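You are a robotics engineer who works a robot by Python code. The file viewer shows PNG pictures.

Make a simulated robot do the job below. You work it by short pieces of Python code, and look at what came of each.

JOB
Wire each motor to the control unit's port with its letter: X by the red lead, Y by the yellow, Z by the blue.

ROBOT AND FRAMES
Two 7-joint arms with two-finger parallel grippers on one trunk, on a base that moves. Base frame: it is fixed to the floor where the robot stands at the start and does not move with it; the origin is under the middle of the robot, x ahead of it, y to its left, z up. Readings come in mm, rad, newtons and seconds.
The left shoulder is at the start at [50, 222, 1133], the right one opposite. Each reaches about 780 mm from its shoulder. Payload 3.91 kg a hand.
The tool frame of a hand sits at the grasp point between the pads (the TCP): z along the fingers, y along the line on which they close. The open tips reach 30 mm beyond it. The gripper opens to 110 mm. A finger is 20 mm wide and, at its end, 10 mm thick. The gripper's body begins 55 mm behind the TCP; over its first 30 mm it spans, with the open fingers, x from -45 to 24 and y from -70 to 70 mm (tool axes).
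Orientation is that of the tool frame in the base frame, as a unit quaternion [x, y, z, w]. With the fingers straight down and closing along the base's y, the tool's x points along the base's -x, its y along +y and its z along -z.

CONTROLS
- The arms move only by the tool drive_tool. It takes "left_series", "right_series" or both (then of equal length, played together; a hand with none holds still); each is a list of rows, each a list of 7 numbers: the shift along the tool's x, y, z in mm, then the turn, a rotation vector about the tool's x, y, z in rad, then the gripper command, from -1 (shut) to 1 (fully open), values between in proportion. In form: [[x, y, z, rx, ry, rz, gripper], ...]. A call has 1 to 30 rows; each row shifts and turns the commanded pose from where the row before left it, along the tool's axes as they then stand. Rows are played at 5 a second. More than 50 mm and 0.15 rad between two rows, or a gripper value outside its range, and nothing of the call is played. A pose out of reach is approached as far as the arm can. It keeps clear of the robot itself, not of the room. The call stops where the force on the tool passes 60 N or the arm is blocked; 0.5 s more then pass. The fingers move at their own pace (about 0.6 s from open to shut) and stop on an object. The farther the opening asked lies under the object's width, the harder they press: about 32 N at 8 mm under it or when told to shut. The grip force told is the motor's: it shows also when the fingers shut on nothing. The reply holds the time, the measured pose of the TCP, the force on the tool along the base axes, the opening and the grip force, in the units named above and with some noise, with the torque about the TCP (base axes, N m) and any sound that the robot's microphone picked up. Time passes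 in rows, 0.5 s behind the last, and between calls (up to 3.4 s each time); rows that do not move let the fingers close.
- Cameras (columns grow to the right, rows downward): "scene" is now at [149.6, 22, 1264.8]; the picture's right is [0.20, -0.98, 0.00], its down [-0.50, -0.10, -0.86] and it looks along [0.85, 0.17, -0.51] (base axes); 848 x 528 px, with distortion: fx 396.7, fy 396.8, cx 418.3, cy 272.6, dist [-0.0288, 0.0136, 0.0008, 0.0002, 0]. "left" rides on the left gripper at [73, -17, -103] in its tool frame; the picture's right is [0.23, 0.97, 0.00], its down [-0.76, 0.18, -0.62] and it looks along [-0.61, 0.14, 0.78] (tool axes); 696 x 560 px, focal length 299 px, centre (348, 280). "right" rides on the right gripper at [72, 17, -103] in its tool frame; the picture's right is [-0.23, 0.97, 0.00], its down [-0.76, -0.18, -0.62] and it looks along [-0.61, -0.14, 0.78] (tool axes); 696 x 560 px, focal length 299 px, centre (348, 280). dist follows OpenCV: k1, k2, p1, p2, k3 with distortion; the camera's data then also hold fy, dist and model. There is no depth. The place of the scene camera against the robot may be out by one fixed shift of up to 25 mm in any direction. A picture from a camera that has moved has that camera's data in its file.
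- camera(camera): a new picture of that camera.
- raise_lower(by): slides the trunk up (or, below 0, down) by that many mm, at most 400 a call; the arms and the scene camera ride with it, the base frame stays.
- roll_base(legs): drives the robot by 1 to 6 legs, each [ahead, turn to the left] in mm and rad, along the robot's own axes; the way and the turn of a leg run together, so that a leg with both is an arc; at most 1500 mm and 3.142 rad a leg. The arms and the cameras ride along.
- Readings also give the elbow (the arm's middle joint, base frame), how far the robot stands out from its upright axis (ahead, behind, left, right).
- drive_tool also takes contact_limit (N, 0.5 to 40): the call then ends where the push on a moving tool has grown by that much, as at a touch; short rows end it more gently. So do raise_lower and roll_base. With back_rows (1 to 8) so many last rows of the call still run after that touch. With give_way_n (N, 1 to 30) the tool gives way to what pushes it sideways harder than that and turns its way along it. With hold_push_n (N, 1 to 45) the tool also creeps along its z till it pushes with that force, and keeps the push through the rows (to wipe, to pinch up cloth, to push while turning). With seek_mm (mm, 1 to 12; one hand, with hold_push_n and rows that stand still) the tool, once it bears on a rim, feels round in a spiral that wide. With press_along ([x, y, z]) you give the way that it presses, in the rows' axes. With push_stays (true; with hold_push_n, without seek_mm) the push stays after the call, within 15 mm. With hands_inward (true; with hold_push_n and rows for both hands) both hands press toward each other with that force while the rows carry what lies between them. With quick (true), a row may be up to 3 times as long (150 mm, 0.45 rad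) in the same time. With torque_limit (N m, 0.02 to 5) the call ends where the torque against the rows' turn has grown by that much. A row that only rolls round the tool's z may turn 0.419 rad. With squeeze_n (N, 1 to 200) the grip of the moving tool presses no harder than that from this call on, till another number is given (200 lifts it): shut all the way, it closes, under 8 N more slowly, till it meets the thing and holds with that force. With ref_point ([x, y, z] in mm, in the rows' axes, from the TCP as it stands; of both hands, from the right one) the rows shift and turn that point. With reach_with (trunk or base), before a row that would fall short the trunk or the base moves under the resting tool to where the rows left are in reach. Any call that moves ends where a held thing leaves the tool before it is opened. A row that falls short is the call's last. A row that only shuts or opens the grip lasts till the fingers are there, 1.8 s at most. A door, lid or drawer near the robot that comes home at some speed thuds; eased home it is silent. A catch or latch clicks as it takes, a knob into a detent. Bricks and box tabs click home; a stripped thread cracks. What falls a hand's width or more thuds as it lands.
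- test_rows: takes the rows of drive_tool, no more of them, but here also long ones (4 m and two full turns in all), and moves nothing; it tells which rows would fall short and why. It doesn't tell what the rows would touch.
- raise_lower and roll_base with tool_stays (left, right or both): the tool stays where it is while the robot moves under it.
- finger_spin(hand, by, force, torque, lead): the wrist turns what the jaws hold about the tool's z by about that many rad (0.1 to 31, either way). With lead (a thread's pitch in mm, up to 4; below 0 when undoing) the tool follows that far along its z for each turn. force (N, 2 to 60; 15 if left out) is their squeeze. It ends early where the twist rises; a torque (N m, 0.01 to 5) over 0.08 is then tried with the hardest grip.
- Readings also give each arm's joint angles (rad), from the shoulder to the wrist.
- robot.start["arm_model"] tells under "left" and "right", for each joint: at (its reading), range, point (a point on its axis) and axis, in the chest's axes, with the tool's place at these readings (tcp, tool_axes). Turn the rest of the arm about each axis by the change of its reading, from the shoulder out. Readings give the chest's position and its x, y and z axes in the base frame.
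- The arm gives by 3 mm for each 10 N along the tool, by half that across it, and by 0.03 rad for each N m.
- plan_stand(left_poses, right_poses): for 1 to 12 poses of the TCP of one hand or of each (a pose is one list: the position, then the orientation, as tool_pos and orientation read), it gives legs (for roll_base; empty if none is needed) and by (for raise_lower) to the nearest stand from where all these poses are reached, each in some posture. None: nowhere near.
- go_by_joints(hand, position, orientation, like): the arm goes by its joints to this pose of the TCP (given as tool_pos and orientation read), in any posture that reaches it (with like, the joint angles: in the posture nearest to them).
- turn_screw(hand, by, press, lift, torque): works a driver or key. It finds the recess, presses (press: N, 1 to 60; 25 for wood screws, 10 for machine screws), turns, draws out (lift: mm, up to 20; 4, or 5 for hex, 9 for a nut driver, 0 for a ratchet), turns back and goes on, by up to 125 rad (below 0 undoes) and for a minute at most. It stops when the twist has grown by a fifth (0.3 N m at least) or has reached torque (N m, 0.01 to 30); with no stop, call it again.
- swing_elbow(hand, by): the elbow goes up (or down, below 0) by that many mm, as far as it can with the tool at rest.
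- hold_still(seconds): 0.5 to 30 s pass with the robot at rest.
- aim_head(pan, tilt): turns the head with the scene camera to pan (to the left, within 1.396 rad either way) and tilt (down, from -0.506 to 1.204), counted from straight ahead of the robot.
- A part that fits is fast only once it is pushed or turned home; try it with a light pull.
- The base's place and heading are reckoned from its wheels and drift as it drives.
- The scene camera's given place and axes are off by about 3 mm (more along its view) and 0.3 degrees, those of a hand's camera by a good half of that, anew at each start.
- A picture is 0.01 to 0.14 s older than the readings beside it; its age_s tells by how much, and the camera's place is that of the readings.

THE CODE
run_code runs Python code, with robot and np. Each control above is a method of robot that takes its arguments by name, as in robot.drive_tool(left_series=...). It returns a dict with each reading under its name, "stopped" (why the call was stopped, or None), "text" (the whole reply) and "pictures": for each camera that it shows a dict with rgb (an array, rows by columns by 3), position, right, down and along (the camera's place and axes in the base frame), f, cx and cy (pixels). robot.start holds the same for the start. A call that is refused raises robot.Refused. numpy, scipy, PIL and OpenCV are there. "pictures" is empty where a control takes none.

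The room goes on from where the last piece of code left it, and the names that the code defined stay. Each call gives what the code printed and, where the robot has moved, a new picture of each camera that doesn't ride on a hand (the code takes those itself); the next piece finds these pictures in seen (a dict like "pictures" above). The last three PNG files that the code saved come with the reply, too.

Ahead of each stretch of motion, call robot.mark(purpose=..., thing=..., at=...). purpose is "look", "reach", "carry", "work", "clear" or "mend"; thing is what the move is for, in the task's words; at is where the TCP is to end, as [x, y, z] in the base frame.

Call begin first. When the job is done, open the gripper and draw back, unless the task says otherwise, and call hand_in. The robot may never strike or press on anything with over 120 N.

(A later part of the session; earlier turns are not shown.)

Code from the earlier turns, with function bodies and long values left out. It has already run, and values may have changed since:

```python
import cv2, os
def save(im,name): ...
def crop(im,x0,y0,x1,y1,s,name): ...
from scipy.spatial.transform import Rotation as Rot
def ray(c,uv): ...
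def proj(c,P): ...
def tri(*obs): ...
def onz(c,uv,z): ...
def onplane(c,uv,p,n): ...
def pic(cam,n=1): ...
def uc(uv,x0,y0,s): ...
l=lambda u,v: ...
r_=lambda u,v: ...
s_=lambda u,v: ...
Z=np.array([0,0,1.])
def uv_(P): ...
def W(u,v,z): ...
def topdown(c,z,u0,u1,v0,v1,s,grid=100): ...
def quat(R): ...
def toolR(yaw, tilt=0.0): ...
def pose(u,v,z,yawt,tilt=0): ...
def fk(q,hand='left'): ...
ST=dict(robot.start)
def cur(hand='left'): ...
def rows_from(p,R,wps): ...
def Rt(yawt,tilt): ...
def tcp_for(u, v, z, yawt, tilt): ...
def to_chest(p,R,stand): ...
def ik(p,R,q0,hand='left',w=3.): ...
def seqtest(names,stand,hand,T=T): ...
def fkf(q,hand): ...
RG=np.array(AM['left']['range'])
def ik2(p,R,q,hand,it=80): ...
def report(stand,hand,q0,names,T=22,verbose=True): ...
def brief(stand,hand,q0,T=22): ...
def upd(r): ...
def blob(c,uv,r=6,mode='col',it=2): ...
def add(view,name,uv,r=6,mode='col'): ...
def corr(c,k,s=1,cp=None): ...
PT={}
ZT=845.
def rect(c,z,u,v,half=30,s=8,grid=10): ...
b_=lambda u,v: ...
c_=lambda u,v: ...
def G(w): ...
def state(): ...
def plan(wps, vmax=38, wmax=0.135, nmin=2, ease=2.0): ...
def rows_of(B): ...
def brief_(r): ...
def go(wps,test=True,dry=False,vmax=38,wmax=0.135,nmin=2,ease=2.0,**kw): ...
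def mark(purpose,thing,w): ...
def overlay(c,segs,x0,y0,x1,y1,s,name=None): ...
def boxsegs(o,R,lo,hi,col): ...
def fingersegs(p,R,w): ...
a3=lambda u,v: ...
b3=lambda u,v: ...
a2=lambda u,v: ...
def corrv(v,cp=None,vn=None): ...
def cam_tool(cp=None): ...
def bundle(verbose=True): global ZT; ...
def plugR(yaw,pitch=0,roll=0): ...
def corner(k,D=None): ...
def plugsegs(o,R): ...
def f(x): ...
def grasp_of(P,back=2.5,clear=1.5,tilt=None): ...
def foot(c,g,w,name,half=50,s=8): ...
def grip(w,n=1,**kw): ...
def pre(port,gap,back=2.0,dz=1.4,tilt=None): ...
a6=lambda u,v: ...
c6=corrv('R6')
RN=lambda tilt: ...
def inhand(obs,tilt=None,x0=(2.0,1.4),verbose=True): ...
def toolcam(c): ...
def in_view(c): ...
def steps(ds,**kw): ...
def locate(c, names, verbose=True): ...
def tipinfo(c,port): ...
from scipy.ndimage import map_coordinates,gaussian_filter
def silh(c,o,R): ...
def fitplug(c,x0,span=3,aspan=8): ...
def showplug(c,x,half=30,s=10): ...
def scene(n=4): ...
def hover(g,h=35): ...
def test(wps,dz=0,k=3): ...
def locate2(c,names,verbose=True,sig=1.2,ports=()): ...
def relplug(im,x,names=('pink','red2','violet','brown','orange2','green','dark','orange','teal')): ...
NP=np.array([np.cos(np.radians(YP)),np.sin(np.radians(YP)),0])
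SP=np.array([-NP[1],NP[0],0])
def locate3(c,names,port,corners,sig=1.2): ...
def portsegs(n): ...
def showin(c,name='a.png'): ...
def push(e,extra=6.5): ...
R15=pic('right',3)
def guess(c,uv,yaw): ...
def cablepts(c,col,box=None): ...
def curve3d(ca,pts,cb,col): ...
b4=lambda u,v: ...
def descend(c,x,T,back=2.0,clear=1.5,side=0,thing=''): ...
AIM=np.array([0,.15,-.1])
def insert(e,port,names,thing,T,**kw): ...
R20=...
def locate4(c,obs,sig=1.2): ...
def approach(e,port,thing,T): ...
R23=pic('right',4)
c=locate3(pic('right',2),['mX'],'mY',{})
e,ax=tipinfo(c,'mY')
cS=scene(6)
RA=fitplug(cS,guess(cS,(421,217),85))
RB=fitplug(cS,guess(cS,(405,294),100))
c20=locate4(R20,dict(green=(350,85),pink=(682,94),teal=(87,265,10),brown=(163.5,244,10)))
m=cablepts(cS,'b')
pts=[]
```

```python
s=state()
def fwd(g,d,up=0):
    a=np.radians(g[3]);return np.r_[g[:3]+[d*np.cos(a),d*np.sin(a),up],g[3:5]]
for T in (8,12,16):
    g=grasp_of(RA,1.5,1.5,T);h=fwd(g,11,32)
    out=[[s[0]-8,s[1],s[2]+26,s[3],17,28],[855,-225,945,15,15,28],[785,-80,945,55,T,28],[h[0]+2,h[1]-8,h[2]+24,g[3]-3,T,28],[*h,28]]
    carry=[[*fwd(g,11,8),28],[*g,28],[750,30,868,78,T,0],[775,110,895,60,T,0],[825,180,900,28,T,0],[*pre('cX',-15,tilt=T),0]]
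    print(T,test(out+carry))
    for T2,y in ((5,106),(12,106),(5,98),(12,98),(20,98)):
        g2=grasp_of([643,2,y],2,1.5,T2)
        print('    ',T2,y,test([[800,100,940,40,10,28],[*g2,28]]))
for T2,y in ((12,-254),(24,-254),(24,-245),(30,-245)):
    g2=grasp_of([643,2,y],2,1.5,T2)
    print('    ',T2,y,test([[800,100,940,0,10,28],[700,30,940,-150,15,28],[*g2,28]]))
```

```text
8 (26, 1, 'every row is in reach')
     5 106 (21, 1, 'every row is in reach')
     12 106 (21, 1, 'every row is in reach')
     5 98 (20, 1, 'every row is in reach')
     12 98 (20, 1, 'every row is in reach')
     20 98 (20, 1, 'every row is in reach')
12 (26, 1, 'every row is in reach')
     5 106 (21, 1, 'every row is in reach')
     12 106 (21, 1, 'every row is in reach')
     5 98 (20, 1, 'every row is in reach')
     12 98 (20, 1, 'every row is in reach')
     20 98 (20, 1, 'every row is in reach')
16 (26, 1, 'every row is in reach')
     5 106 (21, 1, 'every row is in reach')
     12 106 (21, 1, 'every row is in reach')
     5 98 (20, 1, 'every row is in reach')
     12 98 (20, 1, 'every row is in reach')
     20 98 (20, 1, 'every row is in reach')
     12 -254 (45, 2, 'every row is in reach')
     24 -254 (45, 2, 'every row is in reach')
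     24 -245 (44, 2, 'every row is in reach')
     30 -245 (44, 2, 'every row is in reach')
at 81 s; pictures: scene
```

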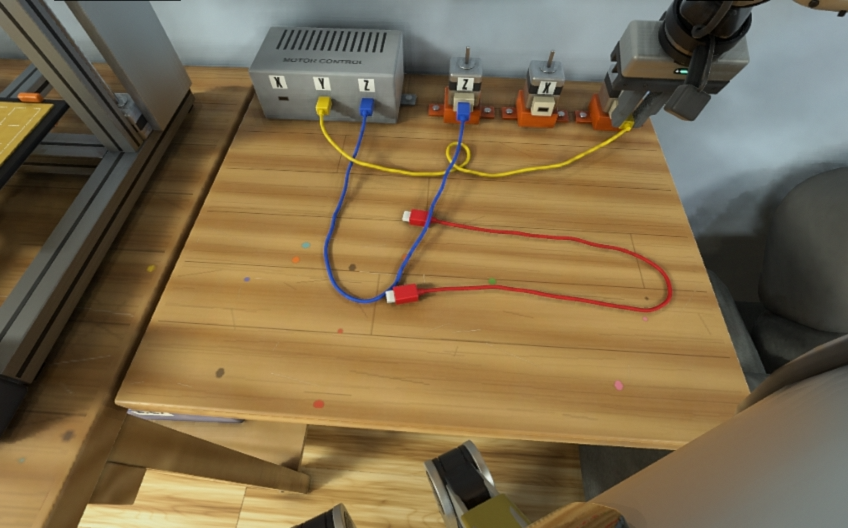

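```python
def sweep(g,q0):
    Rc=np.array(ST['chest axes']).T;pc=np.array(ST['chest position'])
    p,R=tcp_for(*g[:5]);p=Rc.T@(p-pc);R=Rc.T@R
    def solve(q,it=12):
        for k in range(it):
            pp,RR,pts,axs=fkf(q,'right');e=np.r_[(p-pp)/300,Rot.from_matrix(R@RR.T).as_rotvec()]
            J=np.vstack([np.cross(axs,pp-pts).T/300,axs.T]);d=J.T@np.linalg.solve(J@J.T+1e-4*np.eye(6),e);q=q+d*min(1,.3/(np.abs(d).max()+1e-9))
        return q,np.linalg.svd(J)[2][-1],pts
    q,n,pts=solve(np.array(q0,float),60);res=[]
    for sg in(-1,1):
        qq=q.copy();nn=n*sg
        for k in range(7):
            if k or sg>0: res.append((sg*k,qq.copy(),uv_(Rc@fkf(qq,'right')[2][3]+pc)))
            for j in range(3):
                qq,n2,_=solve(qq+nn*.1,4);nn=n2*np.sign(n2@nn)
    for k,qq,el in sorted(res,key=lambda t:t[0]): print('  ',qq,el.round(),'ok' if np.all((qq>RG[:,0])&(qq<RG[:,1])) else '')
print('redA');sweep(grasp_of(RA,1.5,1.5,12),[1.8,.9,-2,2,-1.7,1.2,-2.9])
print('redB cw');sweep(grasp_of(RB,1.5,1.5,12),[1.8,.9,-2,2.2,-1.7,1.2,-2.9])
print('redB ccw');sweep(grasp_of([643,2,-254],1.5,1.5,15),[1.8,.9,-2,2.2,-1.7,1.2,2.9])
```

```text
redA
   [ 0.67  0.76 -0.79  2.12 -2.09  1.71 -3.06] [ 707. -324.  971.] 
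   [ 0.82  0.85 -0.98  2.12 -2.02  1.59 -2.99] [ 724. -334. 1004.] ok
   [ 0.99  0.91 -1.18  2.12 -1.95  1.47 -2.94] [ 737. -339. 1036.] ok
   [ 1.16  0.94 -1.38  2.12 -1.9   1.37 -2.9 ] [ 747. -340. 1066.] ok
   [ 1.34  0.95 -1.59  2.12 -1.85  1.26 -2.87] [ 754. -337. 1095.] ok
   [ 1.52  0.93 -1.8   2.12 -1.8   1.16 -2.84] [ 759. -332. 1124.] ok
   [ 1.69  0.9  -2.    2.12 -1.75  1.04 -2.81] [ 762. -323. 1155.] ok
   [ 1.86  0.83 -2.2   2.12 -1.7   0.92 -2.79] [ 763. -309. 1187.] ok
   [ 2.01  0.74 -2.39  2.12 -1.64  0.78 -2.77] [ 760. -290. 1222.] ok
   [ 2.13  0.62 -2.56  2.12 -1.56  0.62 -2.77] [ 752. -263. 1256.] ok
   [ 2.22  0.48 -2.71  2.12 -1.45  0.45 -2.79] [ 740. -231. 1286.] 
   [ 2.28  0.34 -2.82  2.12 -1.29  0.3  -2.87] [ 724. -198. 1308.] 
   [ 2.31  0.25 -2.89  2.12 -1.09  0.21 -3.02] [ 712. -175. 1320.] 
redB cw
   [ 0.62  0.68 -0.88  2.34 -2.11  1.8  -3.2 ] [ 696. -306.  949.] 
   [ 0.78  0.76 -1.06  2.34 -2.04  1.66 -3.13] [ 719. -314.  983.] 
   [ 0.95  0.81 -1.24  2.34 -1.99  1.54 -3.07] [ 737. -317. 1017.] 
   [ 1.13  0.84 -1.43  2.34 -1.94  1.42 -3.02] [ 751. -315. 1050.] 
   [ 1.32  0.85 -1.63  2.34 -1.9   1.3  -2.98] [ 761. -311. 1084.] ok
   [ 1.5   0.83 -1.83  2.34 -1.87  1.18 -2.93] [ 768. -303. 1118.] ok
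   [ 1.68  0.78 -2.02  2.34 -1.83  1.05 -2.89] [ 771. -291. 1154.] ok
   [ 1.85  0.71 -2.2   2.34 -1.8   0.91 -2.85] [ 770. -273. 1191.] ok
   [ 2.    0.61 -2.36  2.34 -1.77  0.75 -2.8 ] [ 763. -250. 1230.] ok
   [ 2.13  0.48 -2.51  2.34 -1.74  0.57 -2.75] [ 749. -221. 1267.] ok
   [ 2.23  0.32 -2.64  2.34 -1.73  0.39 -2.68] [ 728. -187. 1300.] 
   [ 2.31  0.16 -2.74  2.34 -1.76  0.21 -2.58] [ 701. -150. 1324.] 
   [ 2.35  0.06 -2.8   2.34 -1.9   0.1  -2.39] [ 682. -127. 1335.] 
redB ccw
   [ 0.58  0.71 -0.85  2.35 -2.11  1.73  3.05] [ 691. -320.  949.] 
   [ 0.74  0.8  -1.02  2.35 -2.04  1.61  3.13] [ 714. -327.  983.] 
   [ 0.91  0.86 -1.21  2.35 -1.99  1.48  3.18] [ 732. -330. 1016.] 
   [ 1.09  0.89 -1.41  2.35 -1.95  1.37  3.23] [ 746. -329. 1048.] 
   [ 1.28  0.9  -1.6   2.35 -1.92  1.26  3.28] [ 756. -325. 1080.] 
   [ 1.46  0.88 -1.8   2.35 -1.89  1.14  3.32] [ 763. -318. 1112.] 
   [ 1.65  0.84 -2.    2.35 -1.86  1.02  3.36] [ 768. -307. 1146.] 
   [ 1.82  0.77 -2.18  2.35 -1.84  0.88  3.41] [ 769. -291. 1182.] 
   [ 1.97  0.67 -2.36  2.35 -1.82  0.73  3.47] [ 764. -269. 1220.] 
   [ 2.11  0.55 -2.51  2.35 -1.81  0.57  3.53] [ 754. -240. 1257.] 
   [ 2.21  0.4  -2.64  2.35 -1.82  0.39  3.63] [ 736. -207. 1290.] 
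   [ 2.28  0.26 -2.73  2.35 -1.9   0.24  3.78] [ 716. -174. 1314.] 
   [ 2.32  0.17 -2.78  2.35 -2.07  0.15  3.98] [ 701. -154. 1325.]
at 81 s; pictures: none, as the robot has not moved
```

```python
T=12
g=grasp_of(RA,1.5,1.5,T);h=fwd(g,10,34)
mark('clear',"yellow lead's plug in motor Y",[s[0]-8,s[1],s[2]+26,s[3],17])
r=grip(27);s=state()
mark('reach','plug of the red lead',g)
r=go([[s[0]-8,s[1],s[2]+26,s[3],17,27],[855,-225,945,15,15,27],[785,-80,945,55,T,27],[h[0]+2,h[1]-8,h[2]+24,g[3]-3,T,27],[*h,27]],wmax=.135)
if r:
    R24=pic('right',4);save(R24['rgb'],'r.png');c=corr(R24,'r')
    print({n:proj(c,PT[n]).round() for n in('teal','orange','brown','violet','red2','cX','orange2')})
```

```text
t 81.8 tip [ 905.06 -259.48  874.77    1.26   18.01] F(uvz) [ 0.94  0.5  -0.3 ] T [-0.01  0.01  0.  ] w 26.8 grip 0.0 
  q [1.813, 1.541, -2.005, 1.943, -1.897, 1.201, -2.176] elbow [ 648. -472. 1138.] stopped: None
  > left_mean force: [0.27, 0.0, 0.06]
  > right_mean force: [0.44, 0.4, 0.15]
  > right joints allow a turn about the tool's z of: [5.061, -0.698]
t 85.1 tip [743.09   3.22 880.46  82.37  12.  ] F(uvz) [-0.88  0.23 -0.5 ] T [ 0.01 -0.03  0.  ] w 26.8 grip 0.1 
  q [1.712, 0.895, -1.888, 2.112, -1.651, 1.145, -2.845] elbow [ 760. -322. 1158.] stopped: None
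  > right joints allow a turn about the tool's z of: [5.76, -0.175]
{'teal': array([443., 286.]), 'orange': array([467., 284.]), 'brown': array([470., 227.]), 'violet': array([503., 305.]), 'red2': array([597., 187.]), 'cX': array([266., 399.]), 'orange2': array([430., 164.])}
at 85 s; pictures: scene, r.png
```

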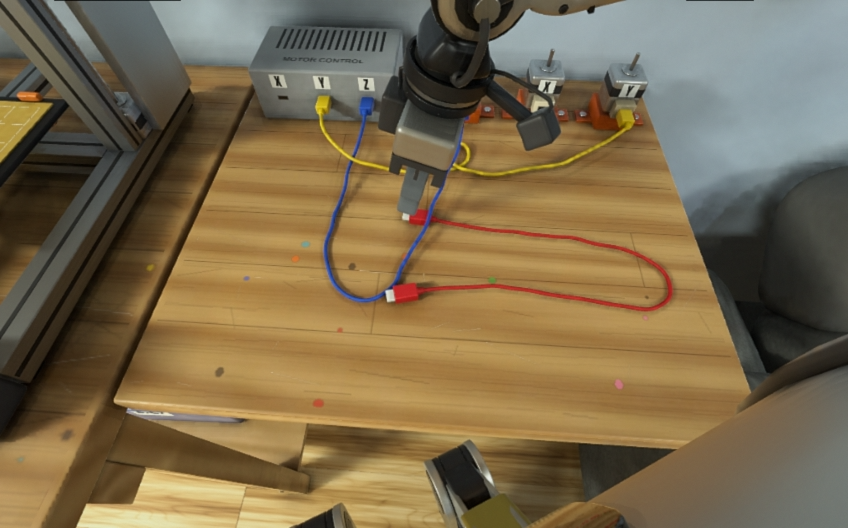

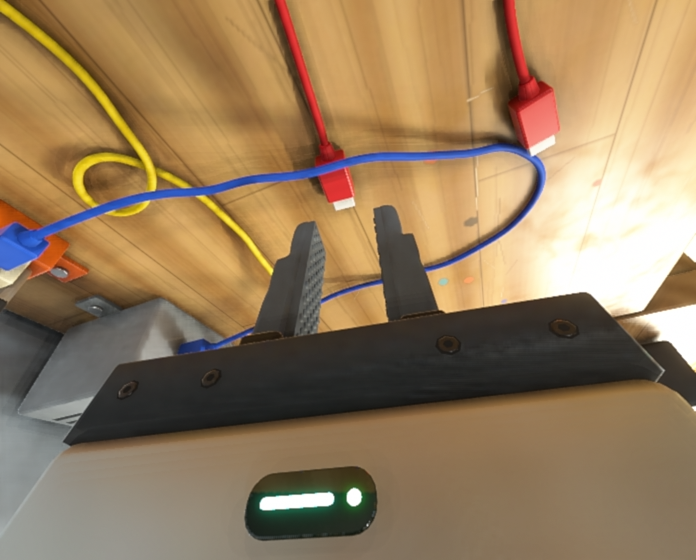

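```python
c=locate4(R24,dict(teal=(443,282.5,9),orange=(467.5,281,8),brown=(471,222,12),violet=(503.5,301,6)))
x=fitplug(c,RA,3,4);print(x,RA);save(showplug(c,x,50,9),'a.png')
p,R=in_view(c);print(uv_(p+30*R[:,2]),state())
cS=scene();m=cablepts(cS,'b');pts=[]
for y in range(200,250,5):
    xs=np.nonzero(m[y,405:450])[0]
    if len(xs): pts.append((405+xs.mean(),y))
curve3d(cS,pts,c,'b')
RB2=fitplug(c,RB,3,6);print(RB2);save(showplug(c,RB2,55,8),'b.png')
```

```text
located [0.79 2.58 2.08] [ 1.12  0.44 -0.83] {'teal': array([-0.1,  0. ]), 'orange': array([3.8, 3. ]), 'brown': array([-0.3,  0.1]), 'violet': array([-1. , -0.7])}
[743.79  -4.51  85.  ] [744.46  -4.62  82.22]
crop origin 285 127 scale 9
[742.45   6.88 880.43] [743.09   3.22 880.46  82.37  12.  ]
scene offset [-1.06  0.46]
[434. 200.] [761. -20. 859.] h 18 fit 2.9
[432. 205.] [754. -18. 858.] h 16 fit 3.8
[430. 210.] [747. -17. 857.] h 16 fit 3.2
[430. 215.] [739. -16. 858.] h 16 fit 3.0
[428. 220.] [734. -15. 855.] h 14 fit 3.2
[426. 225.] [727. -13. 854.] h 13 fit 3.1
[424. 230.] [721. -11. 853.] h 12 fit 3.4
[420. 235.] [715.  -8. 852.] h 10 fit 3.8
[417. 240.] [708.  -5. 850.] h 9 fit 3.8
[414. 245.] [701.  -2. 851.] h 10 fit 3.8
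[642.24   2.14 105.04]
crop origin 479 61 scale 8
at 85 s; pictures: a.png, b.png
```

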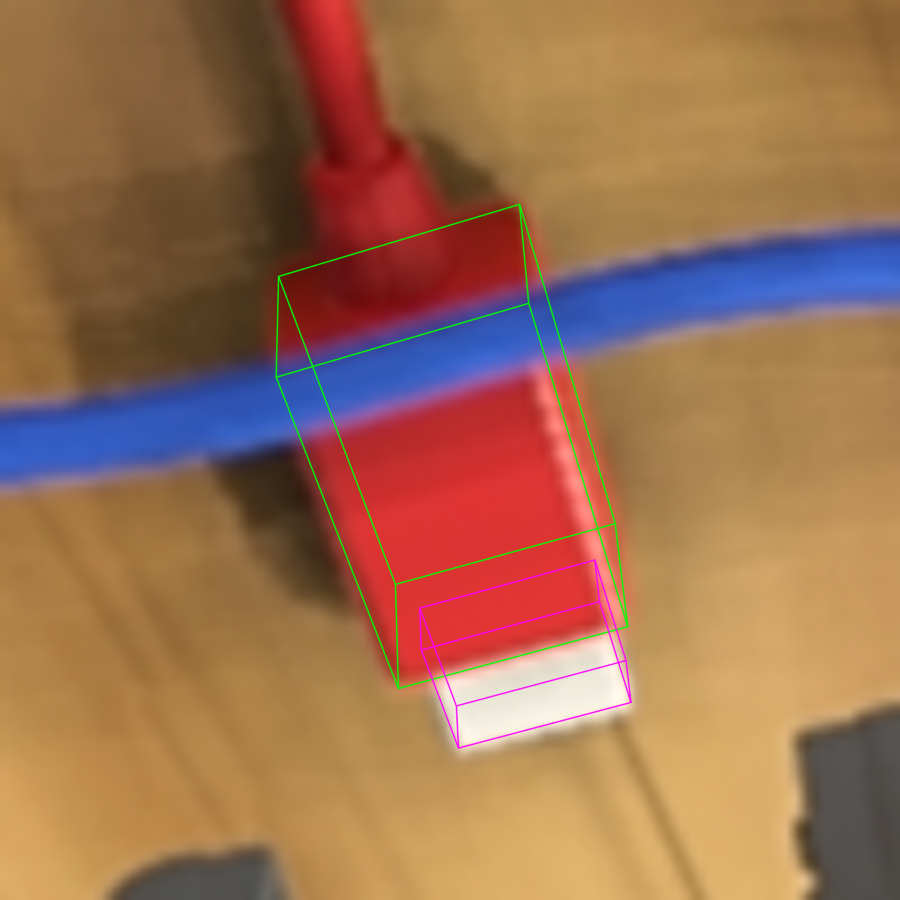

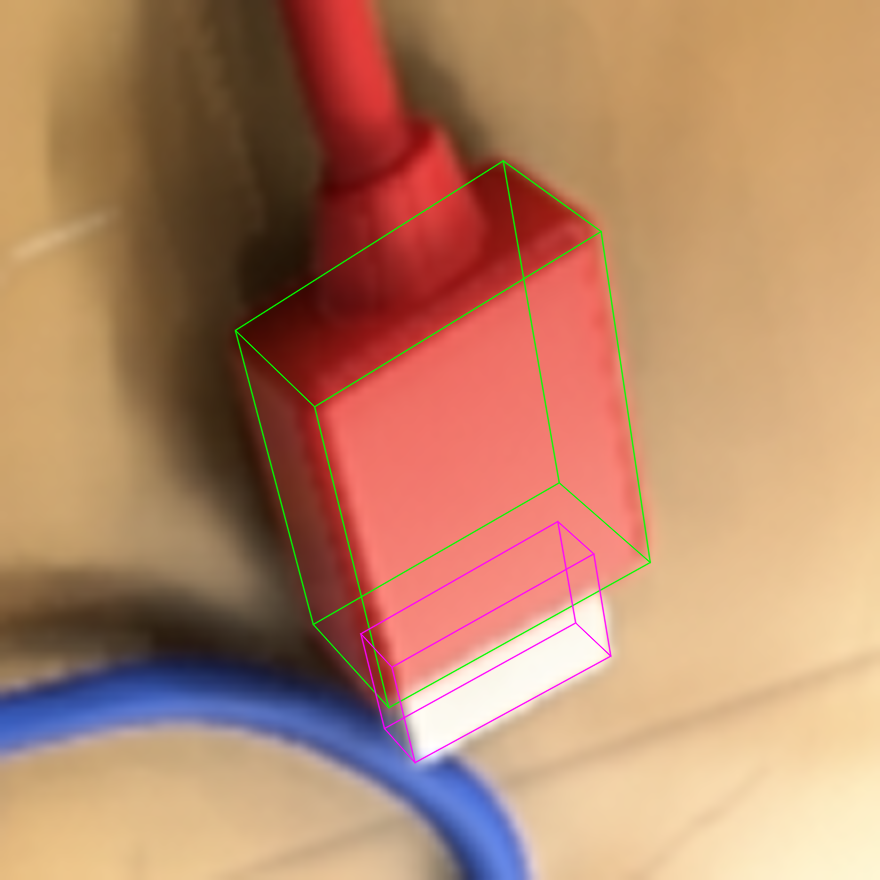

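```python
x[2]=84
off=state()[:3]-uv_(p+30*R[:,2]);g=grasp_of(x,1.2,1.5,T);g[:3]+=off;print(g)
mark('reach','plug of the red lead',g)
r=go([[*fwd(g,11,18),27],[*fwd(g,9,5),27],[*g,27]],vmax=6,contact_limit=6)
R25=pic('right',3);crop(R25['rgb'],260,160,450,320,6,'a.png')
```

```text
[744.3   -9.37 844.88  84.    12.  ]
t 87.3 tip [744.16  -9.71 843.98  83.89  12.22] F(uvz) [ 0.16 -0.7   0.1 ] T [ 0.   -0.02  0.01] w 26.8 grip 0.0 
  q [1.665, 0.922, -1.962, 2.115, -1.747, 1.065, -2.869] elbow [ 760. -332. 1147.] stopped: None
  > right joints allow a turn about the tool's z of: [5.934, -0.175]
at 87 s; pictures: scene, a.png
```

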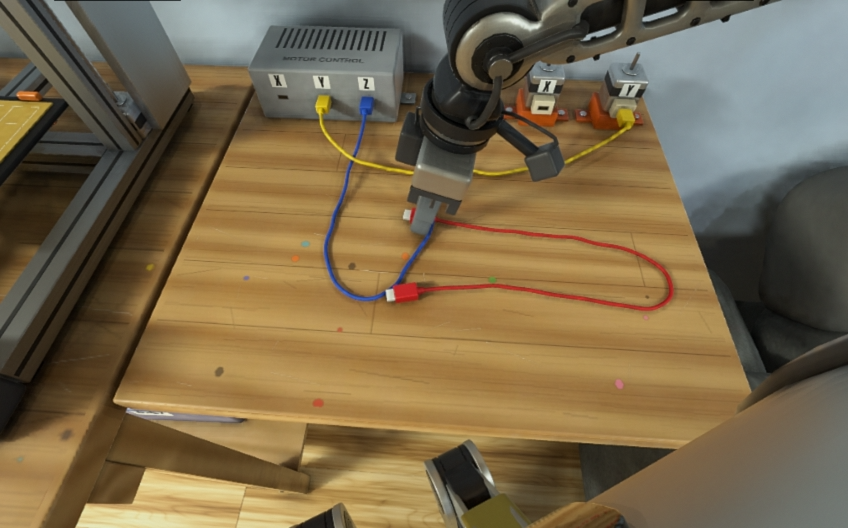

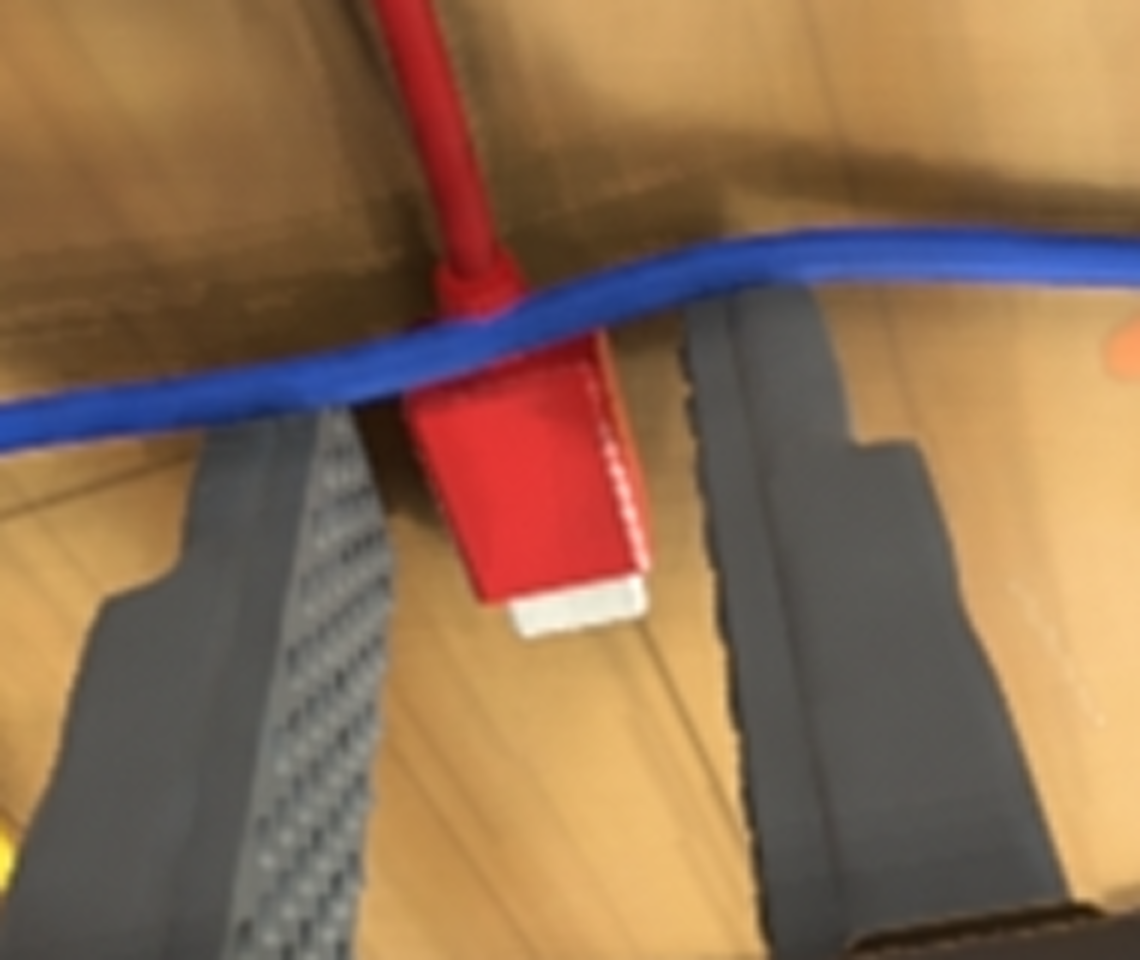

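```python
r=grip(0,2)
if 13.5<r['right_gripper_width']<16:
    T=12;w=pre('cX',10,1.8,2.2,T)
    mark('carry',"red lead's plug to the control unit's port X",pre('cX',-8,1.8,2.2,T))
    r=go([[747,12,858,82,T,0],[755,55,880,74,T,0],[778,120,897,56,T,0],[825,182,898,24,T,0],[*w,0]],vmax=24,wmax=.12)
    if r:
        R26=pic('right',4);save(R26['rgb'],'r.png');crop(R26['rgb'],290,180,430,320,8,'a.png')
```

```text
t 88.0 tip [744.12  -9.8  843.78  83.89  12.22] F(uvz) [-0.1   0.57  0.  ] T [-0.03  0.01  0.03] w 14.8 grip 32.0 
  q [1.663, 0.922, -1.962, 2.115, -1.747, 1.065, -2.869] elbow [ 760. -332. 1147.] stopped: None
  > left_mean force: [0.28, -0.24, -0.26]
  > right_mean force: [-0.37, -0.13, -0.1]
  > right joints allow a turn about the tool's z of: [5.934, -0.175]
t 91.7 tip [879.1  196.22 875.04   1.15  11.82] F(uvz) [-0.25  0.74 -0.3 ] T [-0.05  0.02 -0.02] w 14.8 grip 31.9 
  q [1.583, 0.014, -1.836, 0.796, -1.578, 1.332, -1.847] elbow [ 731.  -68. 1137.] stopped: None
  > right joints allow a turn about the tool's z of: [4.712, -1.047]
at 93 s; pictures: scene, r.png, a.png
```

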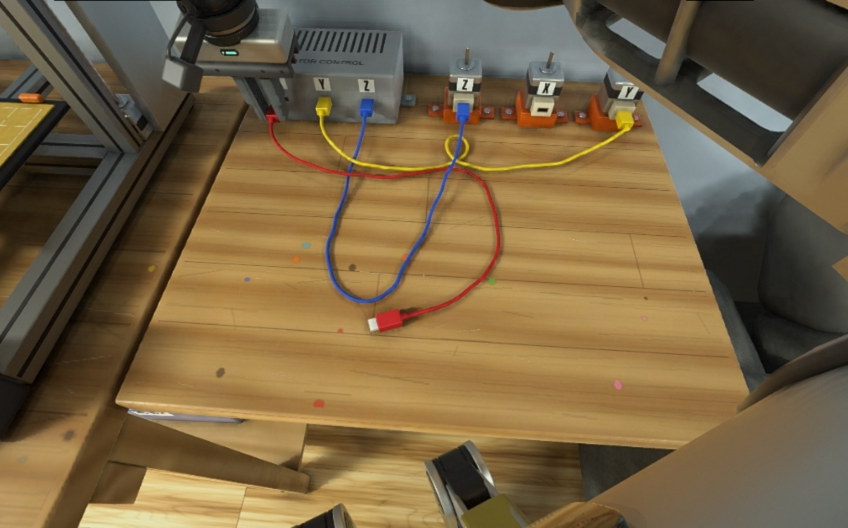

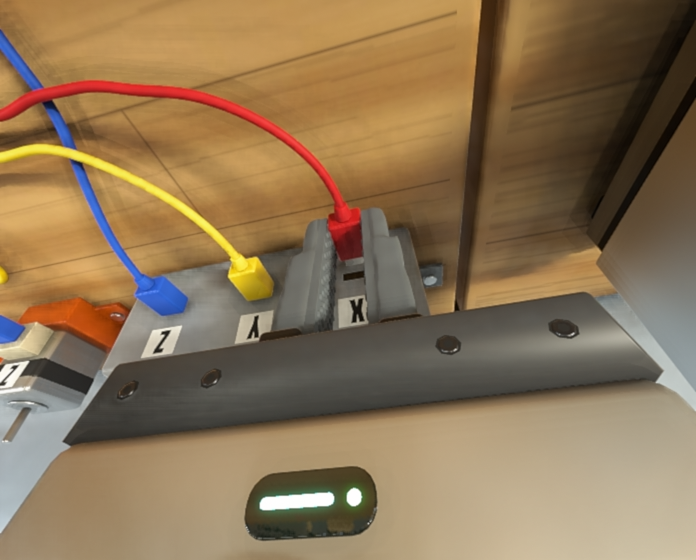

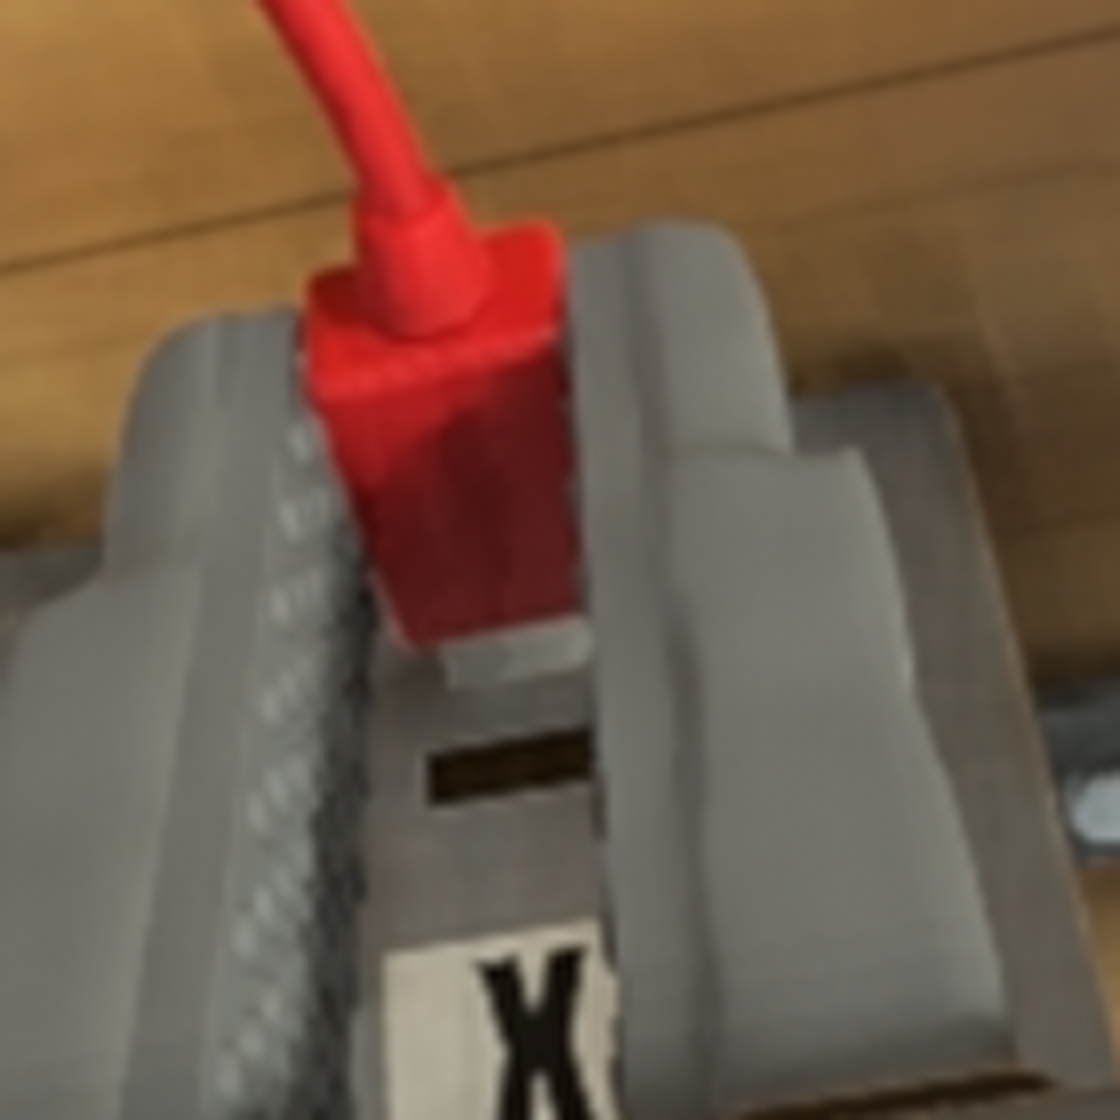

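```python
def face(c,port,v0,v1,z0,z1,s=8):
    vs=np.arange(v1,v0,-1/s);zs=np.arange(z1,z0,-1/s)
    P=PT[port]+vs[None,:,None]*W(*SP)+zs[:,None,None]*Z
    px=proj(c,P).astype(np.float32);return cv2.remap(c['rgb'],px[...,0],px[...,1],cv2.INTER_CUBIC)
HP=inhand(dict(Rrb=a6(304,274),Rlb=a6(555,218),Rrt=a6(310,396),Frt=a6(406,650),Trt=a6(448,690)),12,(1.5,2.2))
c=locate3(R26,[],'cX',dict(rt=a6(428,806),rb=a6(426,754)));e,ax=tipinfo(c,'cX')
c15=locate3(R15,['cX','mZ'],'cY',{})
save(np.vstack([face(k,'cX',-140,25,-10,42) for k in (c6,c15,c)]),'a.png')
def label_c(c,port,v0,v1,z0,z1,s=8):
    im=face(c,port,v0,v1,z0,z1,s).astype(float).mean(2);bg=np.median(im[:4]);hi=np.percentile(im,85)
    m=(im>(bg+hi)/2).astype(np.uint8);n,lab,st,_=cv2.connectedComponentsWithStats(m);k=1+st[1:,4].argmax()
    h=cv2.convexHull(cv2.findNonZero((lab==k).astype(np.uint8)));M=cv2.moments(h)
    return np.array([v1-M['m10']/M['m00']/s,z1-M['m01']/M['m00']/s]),M['m00']**.5/s
print(label_c(c15,'cX',-131,-101,8,38),label_c(c,'cX',-131,-101,8,38),label_c(c6,'cX',-15,15,8,38),label_c(c6,'cX',-73,-43,8,38),label_c(c15,'cX',-15,15,8,38))
```

```text
in hand [ 0.34  0.02  2.42 -0.02  0.19 -0.25] res 0.6219744360829509
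located [0.47 0.55 0.6 ] [ 0.11 -0.08  0.16] {'rt': array([0. , 0.2]), 'rb': array([ 0. , -0.2])}
tip rel port (depth,left,up) [-11.63   3.85  -0.05] yaw,pitch [0.05 0.01]
located [1.06 0.24 1.78] [ 0.11 -0.45  0.03] {'cX': array([0., 0.]), 'mZ': array([0., 0.])}
(array([-115.93,   23.95]), 18.856986437392376) (array([-115.86,   20.29]), 26.64128023387765) (array([-0.09, 23.98]), 18.82941515289309) (array([-57.93,  21.61]), 28.38463492807332) (array([-0.02, 23.88]), 18.944821192083076)
at 93 s; pictures: a.png
```

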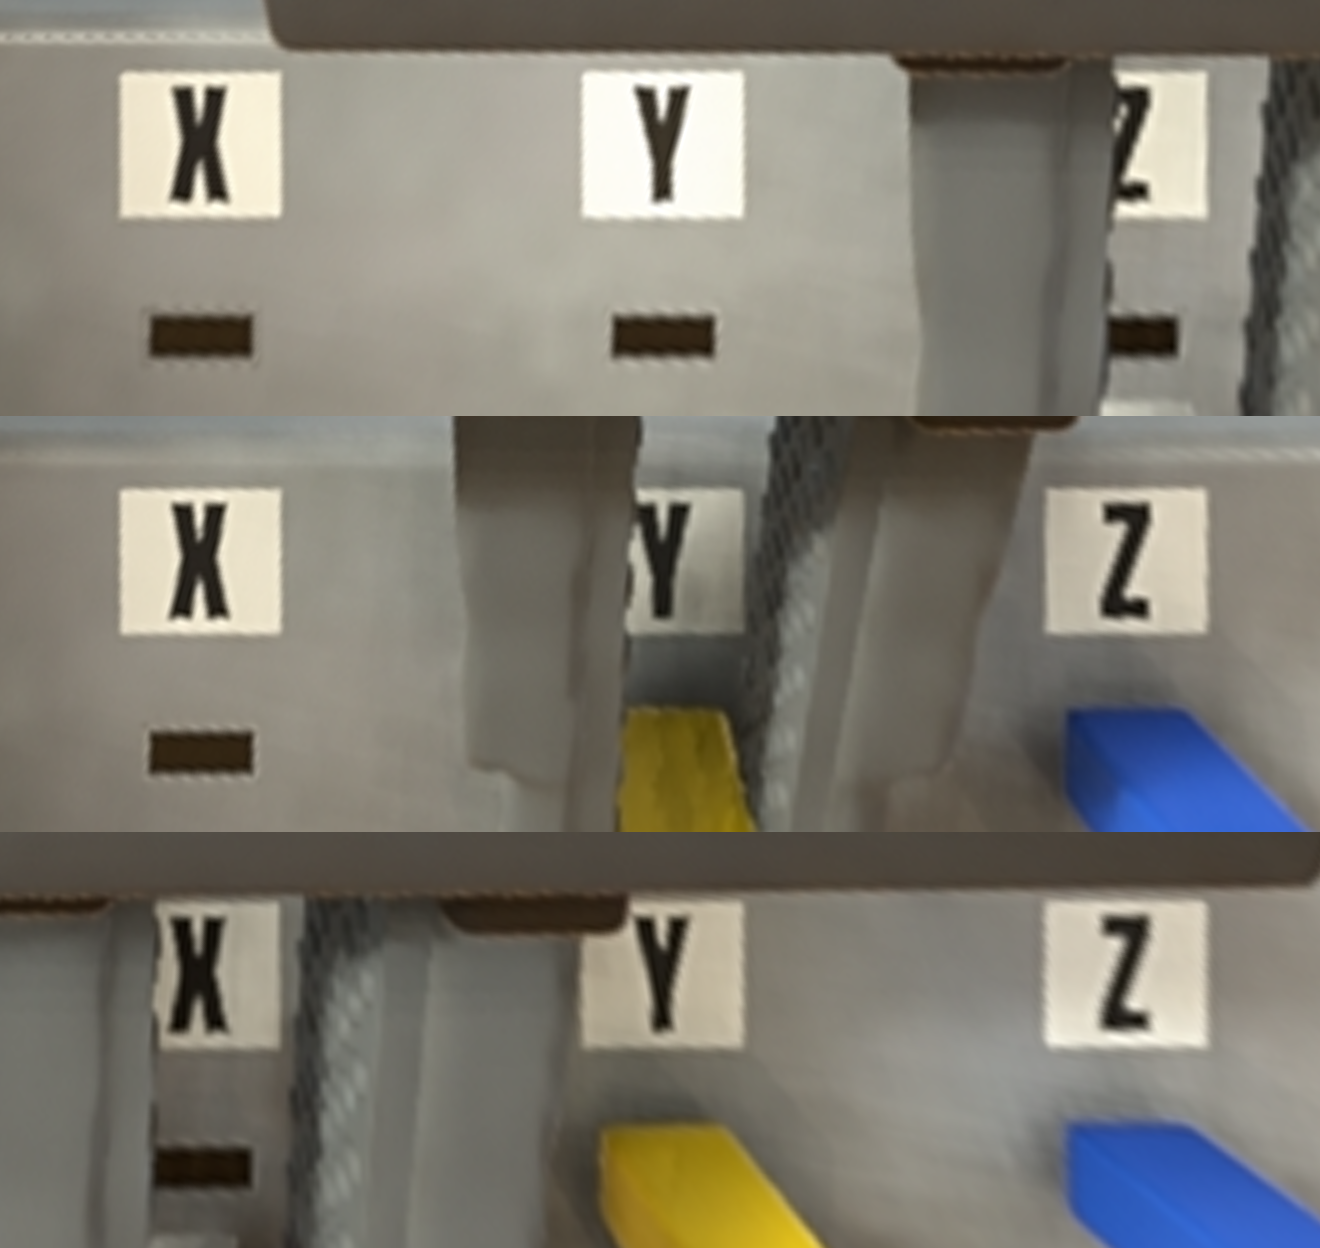

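```python
e[1]=3.7;AIM=np.array([0,.1,-.3])
r=approach(e,'cX',"push the red lead's plug into the control unit's port X",12)
R27=pic('right',4);crop(R27['rgb'],330,250,375,290,24,'b.png')
c=corr(R27,'r')
from scipy.optimize import minimize
def align_face(c0,ref,boxes):
    # refine the camera's shift by matching label patches on the port plane
    def edges(c,b):
        im=face(c,'cX',*b,4).astype(float).mean(2);im=gaussian_filter(im,1.2);return (im-im.mean())/im.std()
    refs=[edges(k,b) for k,b in zip(ref,boxes)]
    def mk(x): o=dict(c0);o['position']=c0['position']+x;return o
    f=lambda x:sum(((edges(mk(x),b)-r_)**2).mean() for b,r_ in zip(boxes,refs))
    s=minimize(f,np.zeros(3),method='Nelder-Mead',options=dict(initial_simplex=np.vstack([np.zeros(3),np.eye(3)*1.2]),xatol=.02,fatol=1e-4));print('shift',uv_(s.x),s.fun);return mk(s.x)
BX=[(-130,-102,11,35),(-71,-55,11,33),(-11.5,1,13,30)]
tipinfo(align_face(corr(R26,'r'),[c15,c6,c6],BX),'cX')
c=align_face(c,[c15,c6,c6],BX);e,ax=tipinfo(c,'cX');showin(c)
```

```text
t 93.4 tip [888.11 193.57 874.85   1.25  11.91] F(uvz) [-0.04 -0.09  0.6 ] T [-0.01  0.03  0.02] w 14.8 grip 32.1 
  q [1.578, 0.016, -1.834, 0.766, -1.574, 1.332, -1.88] elbow [ 730.  -68. 1137.] stopped: None
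  > right joints allow a turn about the tool's z of: [4.887, -1.047]
shift [0.61 0.35 0.24] 0.2153867565183933
tip rel port (depth,left,up) [-11.48   3.64  -0.4 ] yaw,pitch [0.04 0.  ]
shift [ 0.57 -0.05 -0.32] 0.27139647734494315
tip rel port (depth,left,up) [-2.36 -0.12 -0.29] yaw,pitch [-0.18  0.04]
at 93 s; pictures: scene, b.png, a.png
```

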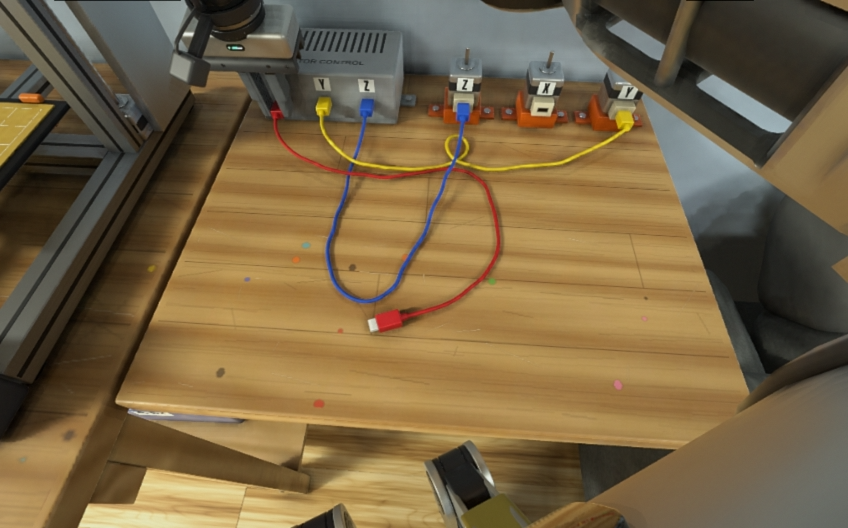

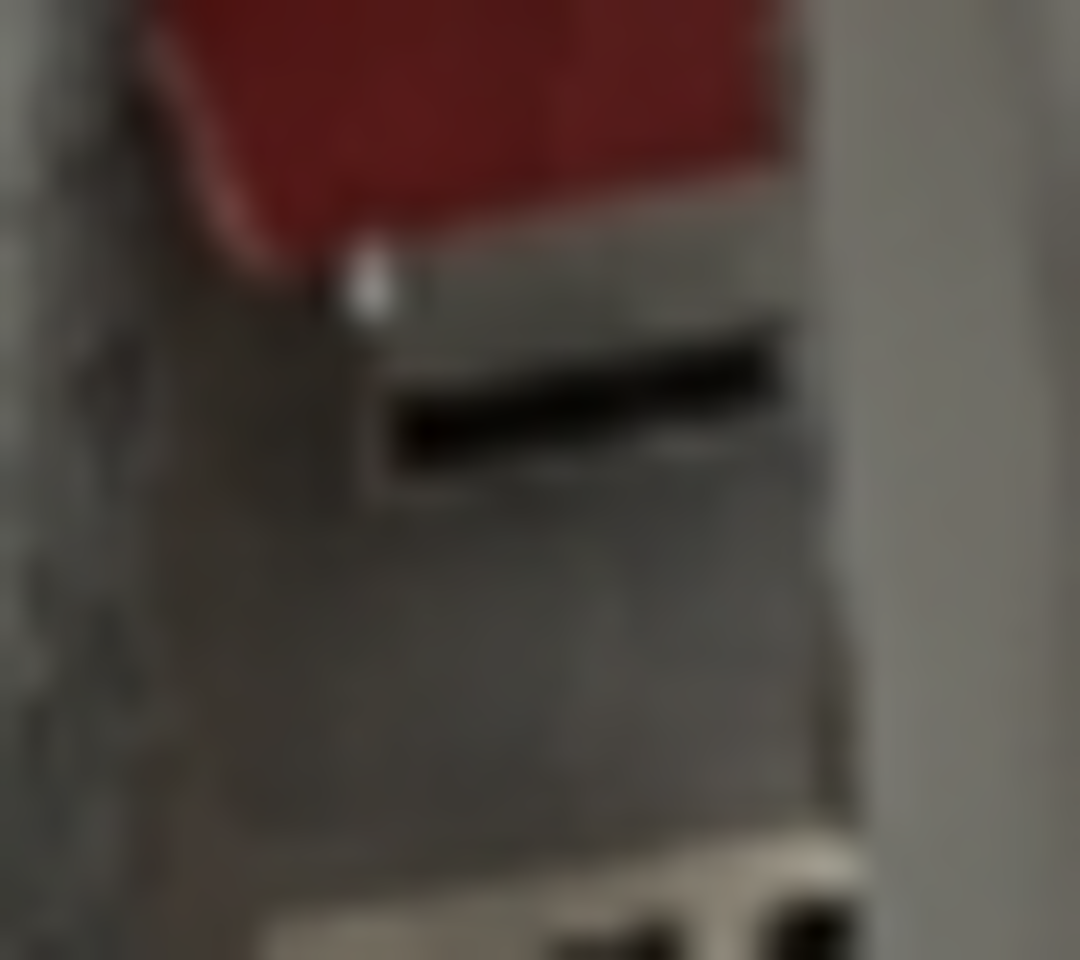

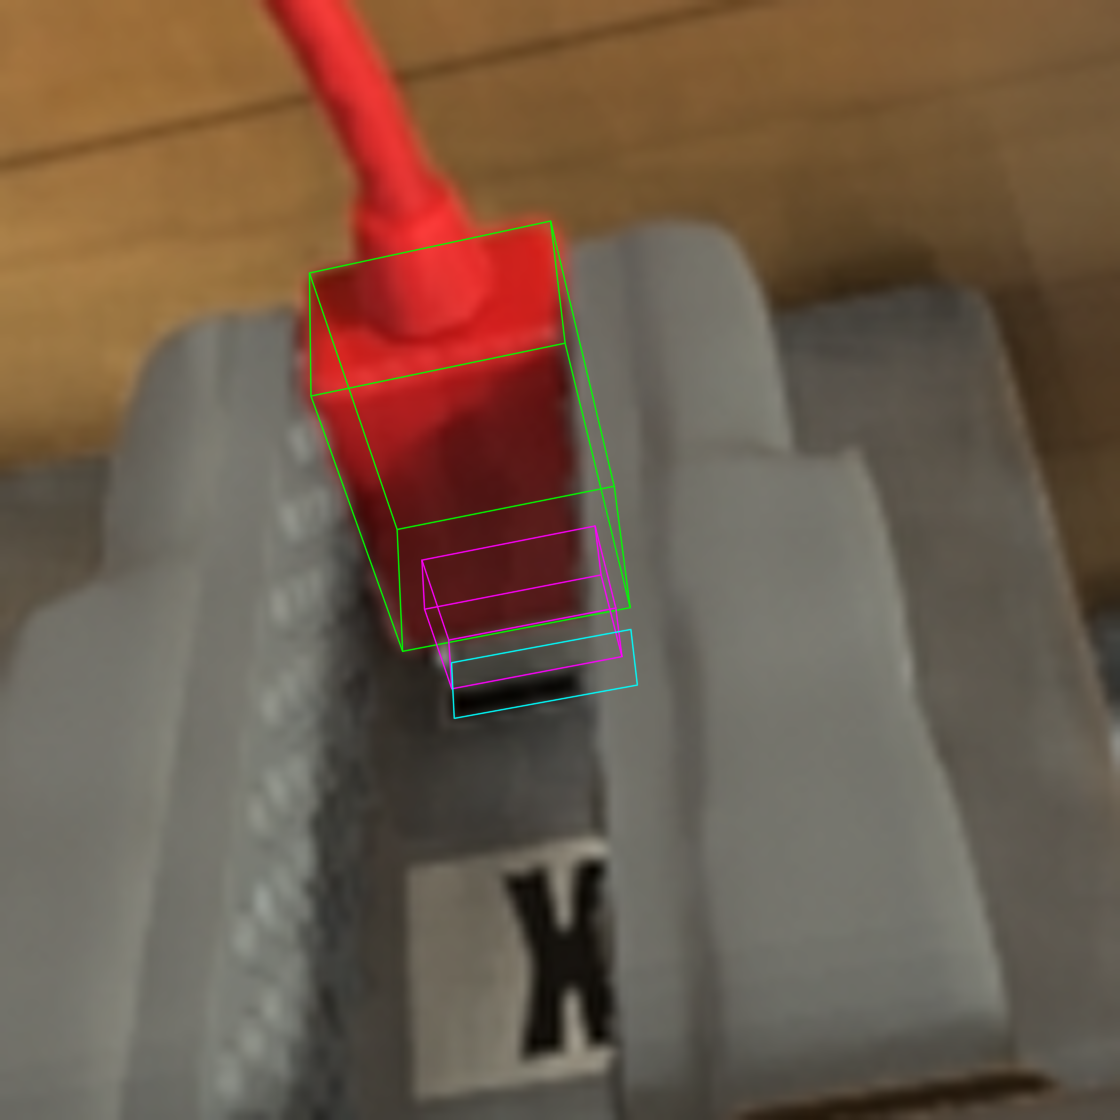

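```python
r=push(e)
c=align_face(corr(pic('right',3),'r'),[c15,c6,c6],BX);e,ax=tipinfo(c,'cX');showin(c)
```

```text
t 95.7 tip [897.38 193.32 873.55   1.08  11.03] F(uvz) [-10.67  -2.12   1.2 ] T [-0.09  0.24 -0.07] w 14.8 grip 32.0 
  q [1.56, -0.024, -1.822, 0.641, -1.553, 1.342, -1.969] elbow [ 725.  -58. 1131.] stopped: None
  > right joints allow a turn about the tool's z of: [4.887, -1.047]
  > heard: snap
shift [ 0.01 -0.4   1.51] 0.24538790545621875
tip rel port (depth,left,up) [ 7.59  0.05 -0.2 ] yaw,pitch [-0.06 -0.79]
at 96 s; pictures: scene, a.png
```

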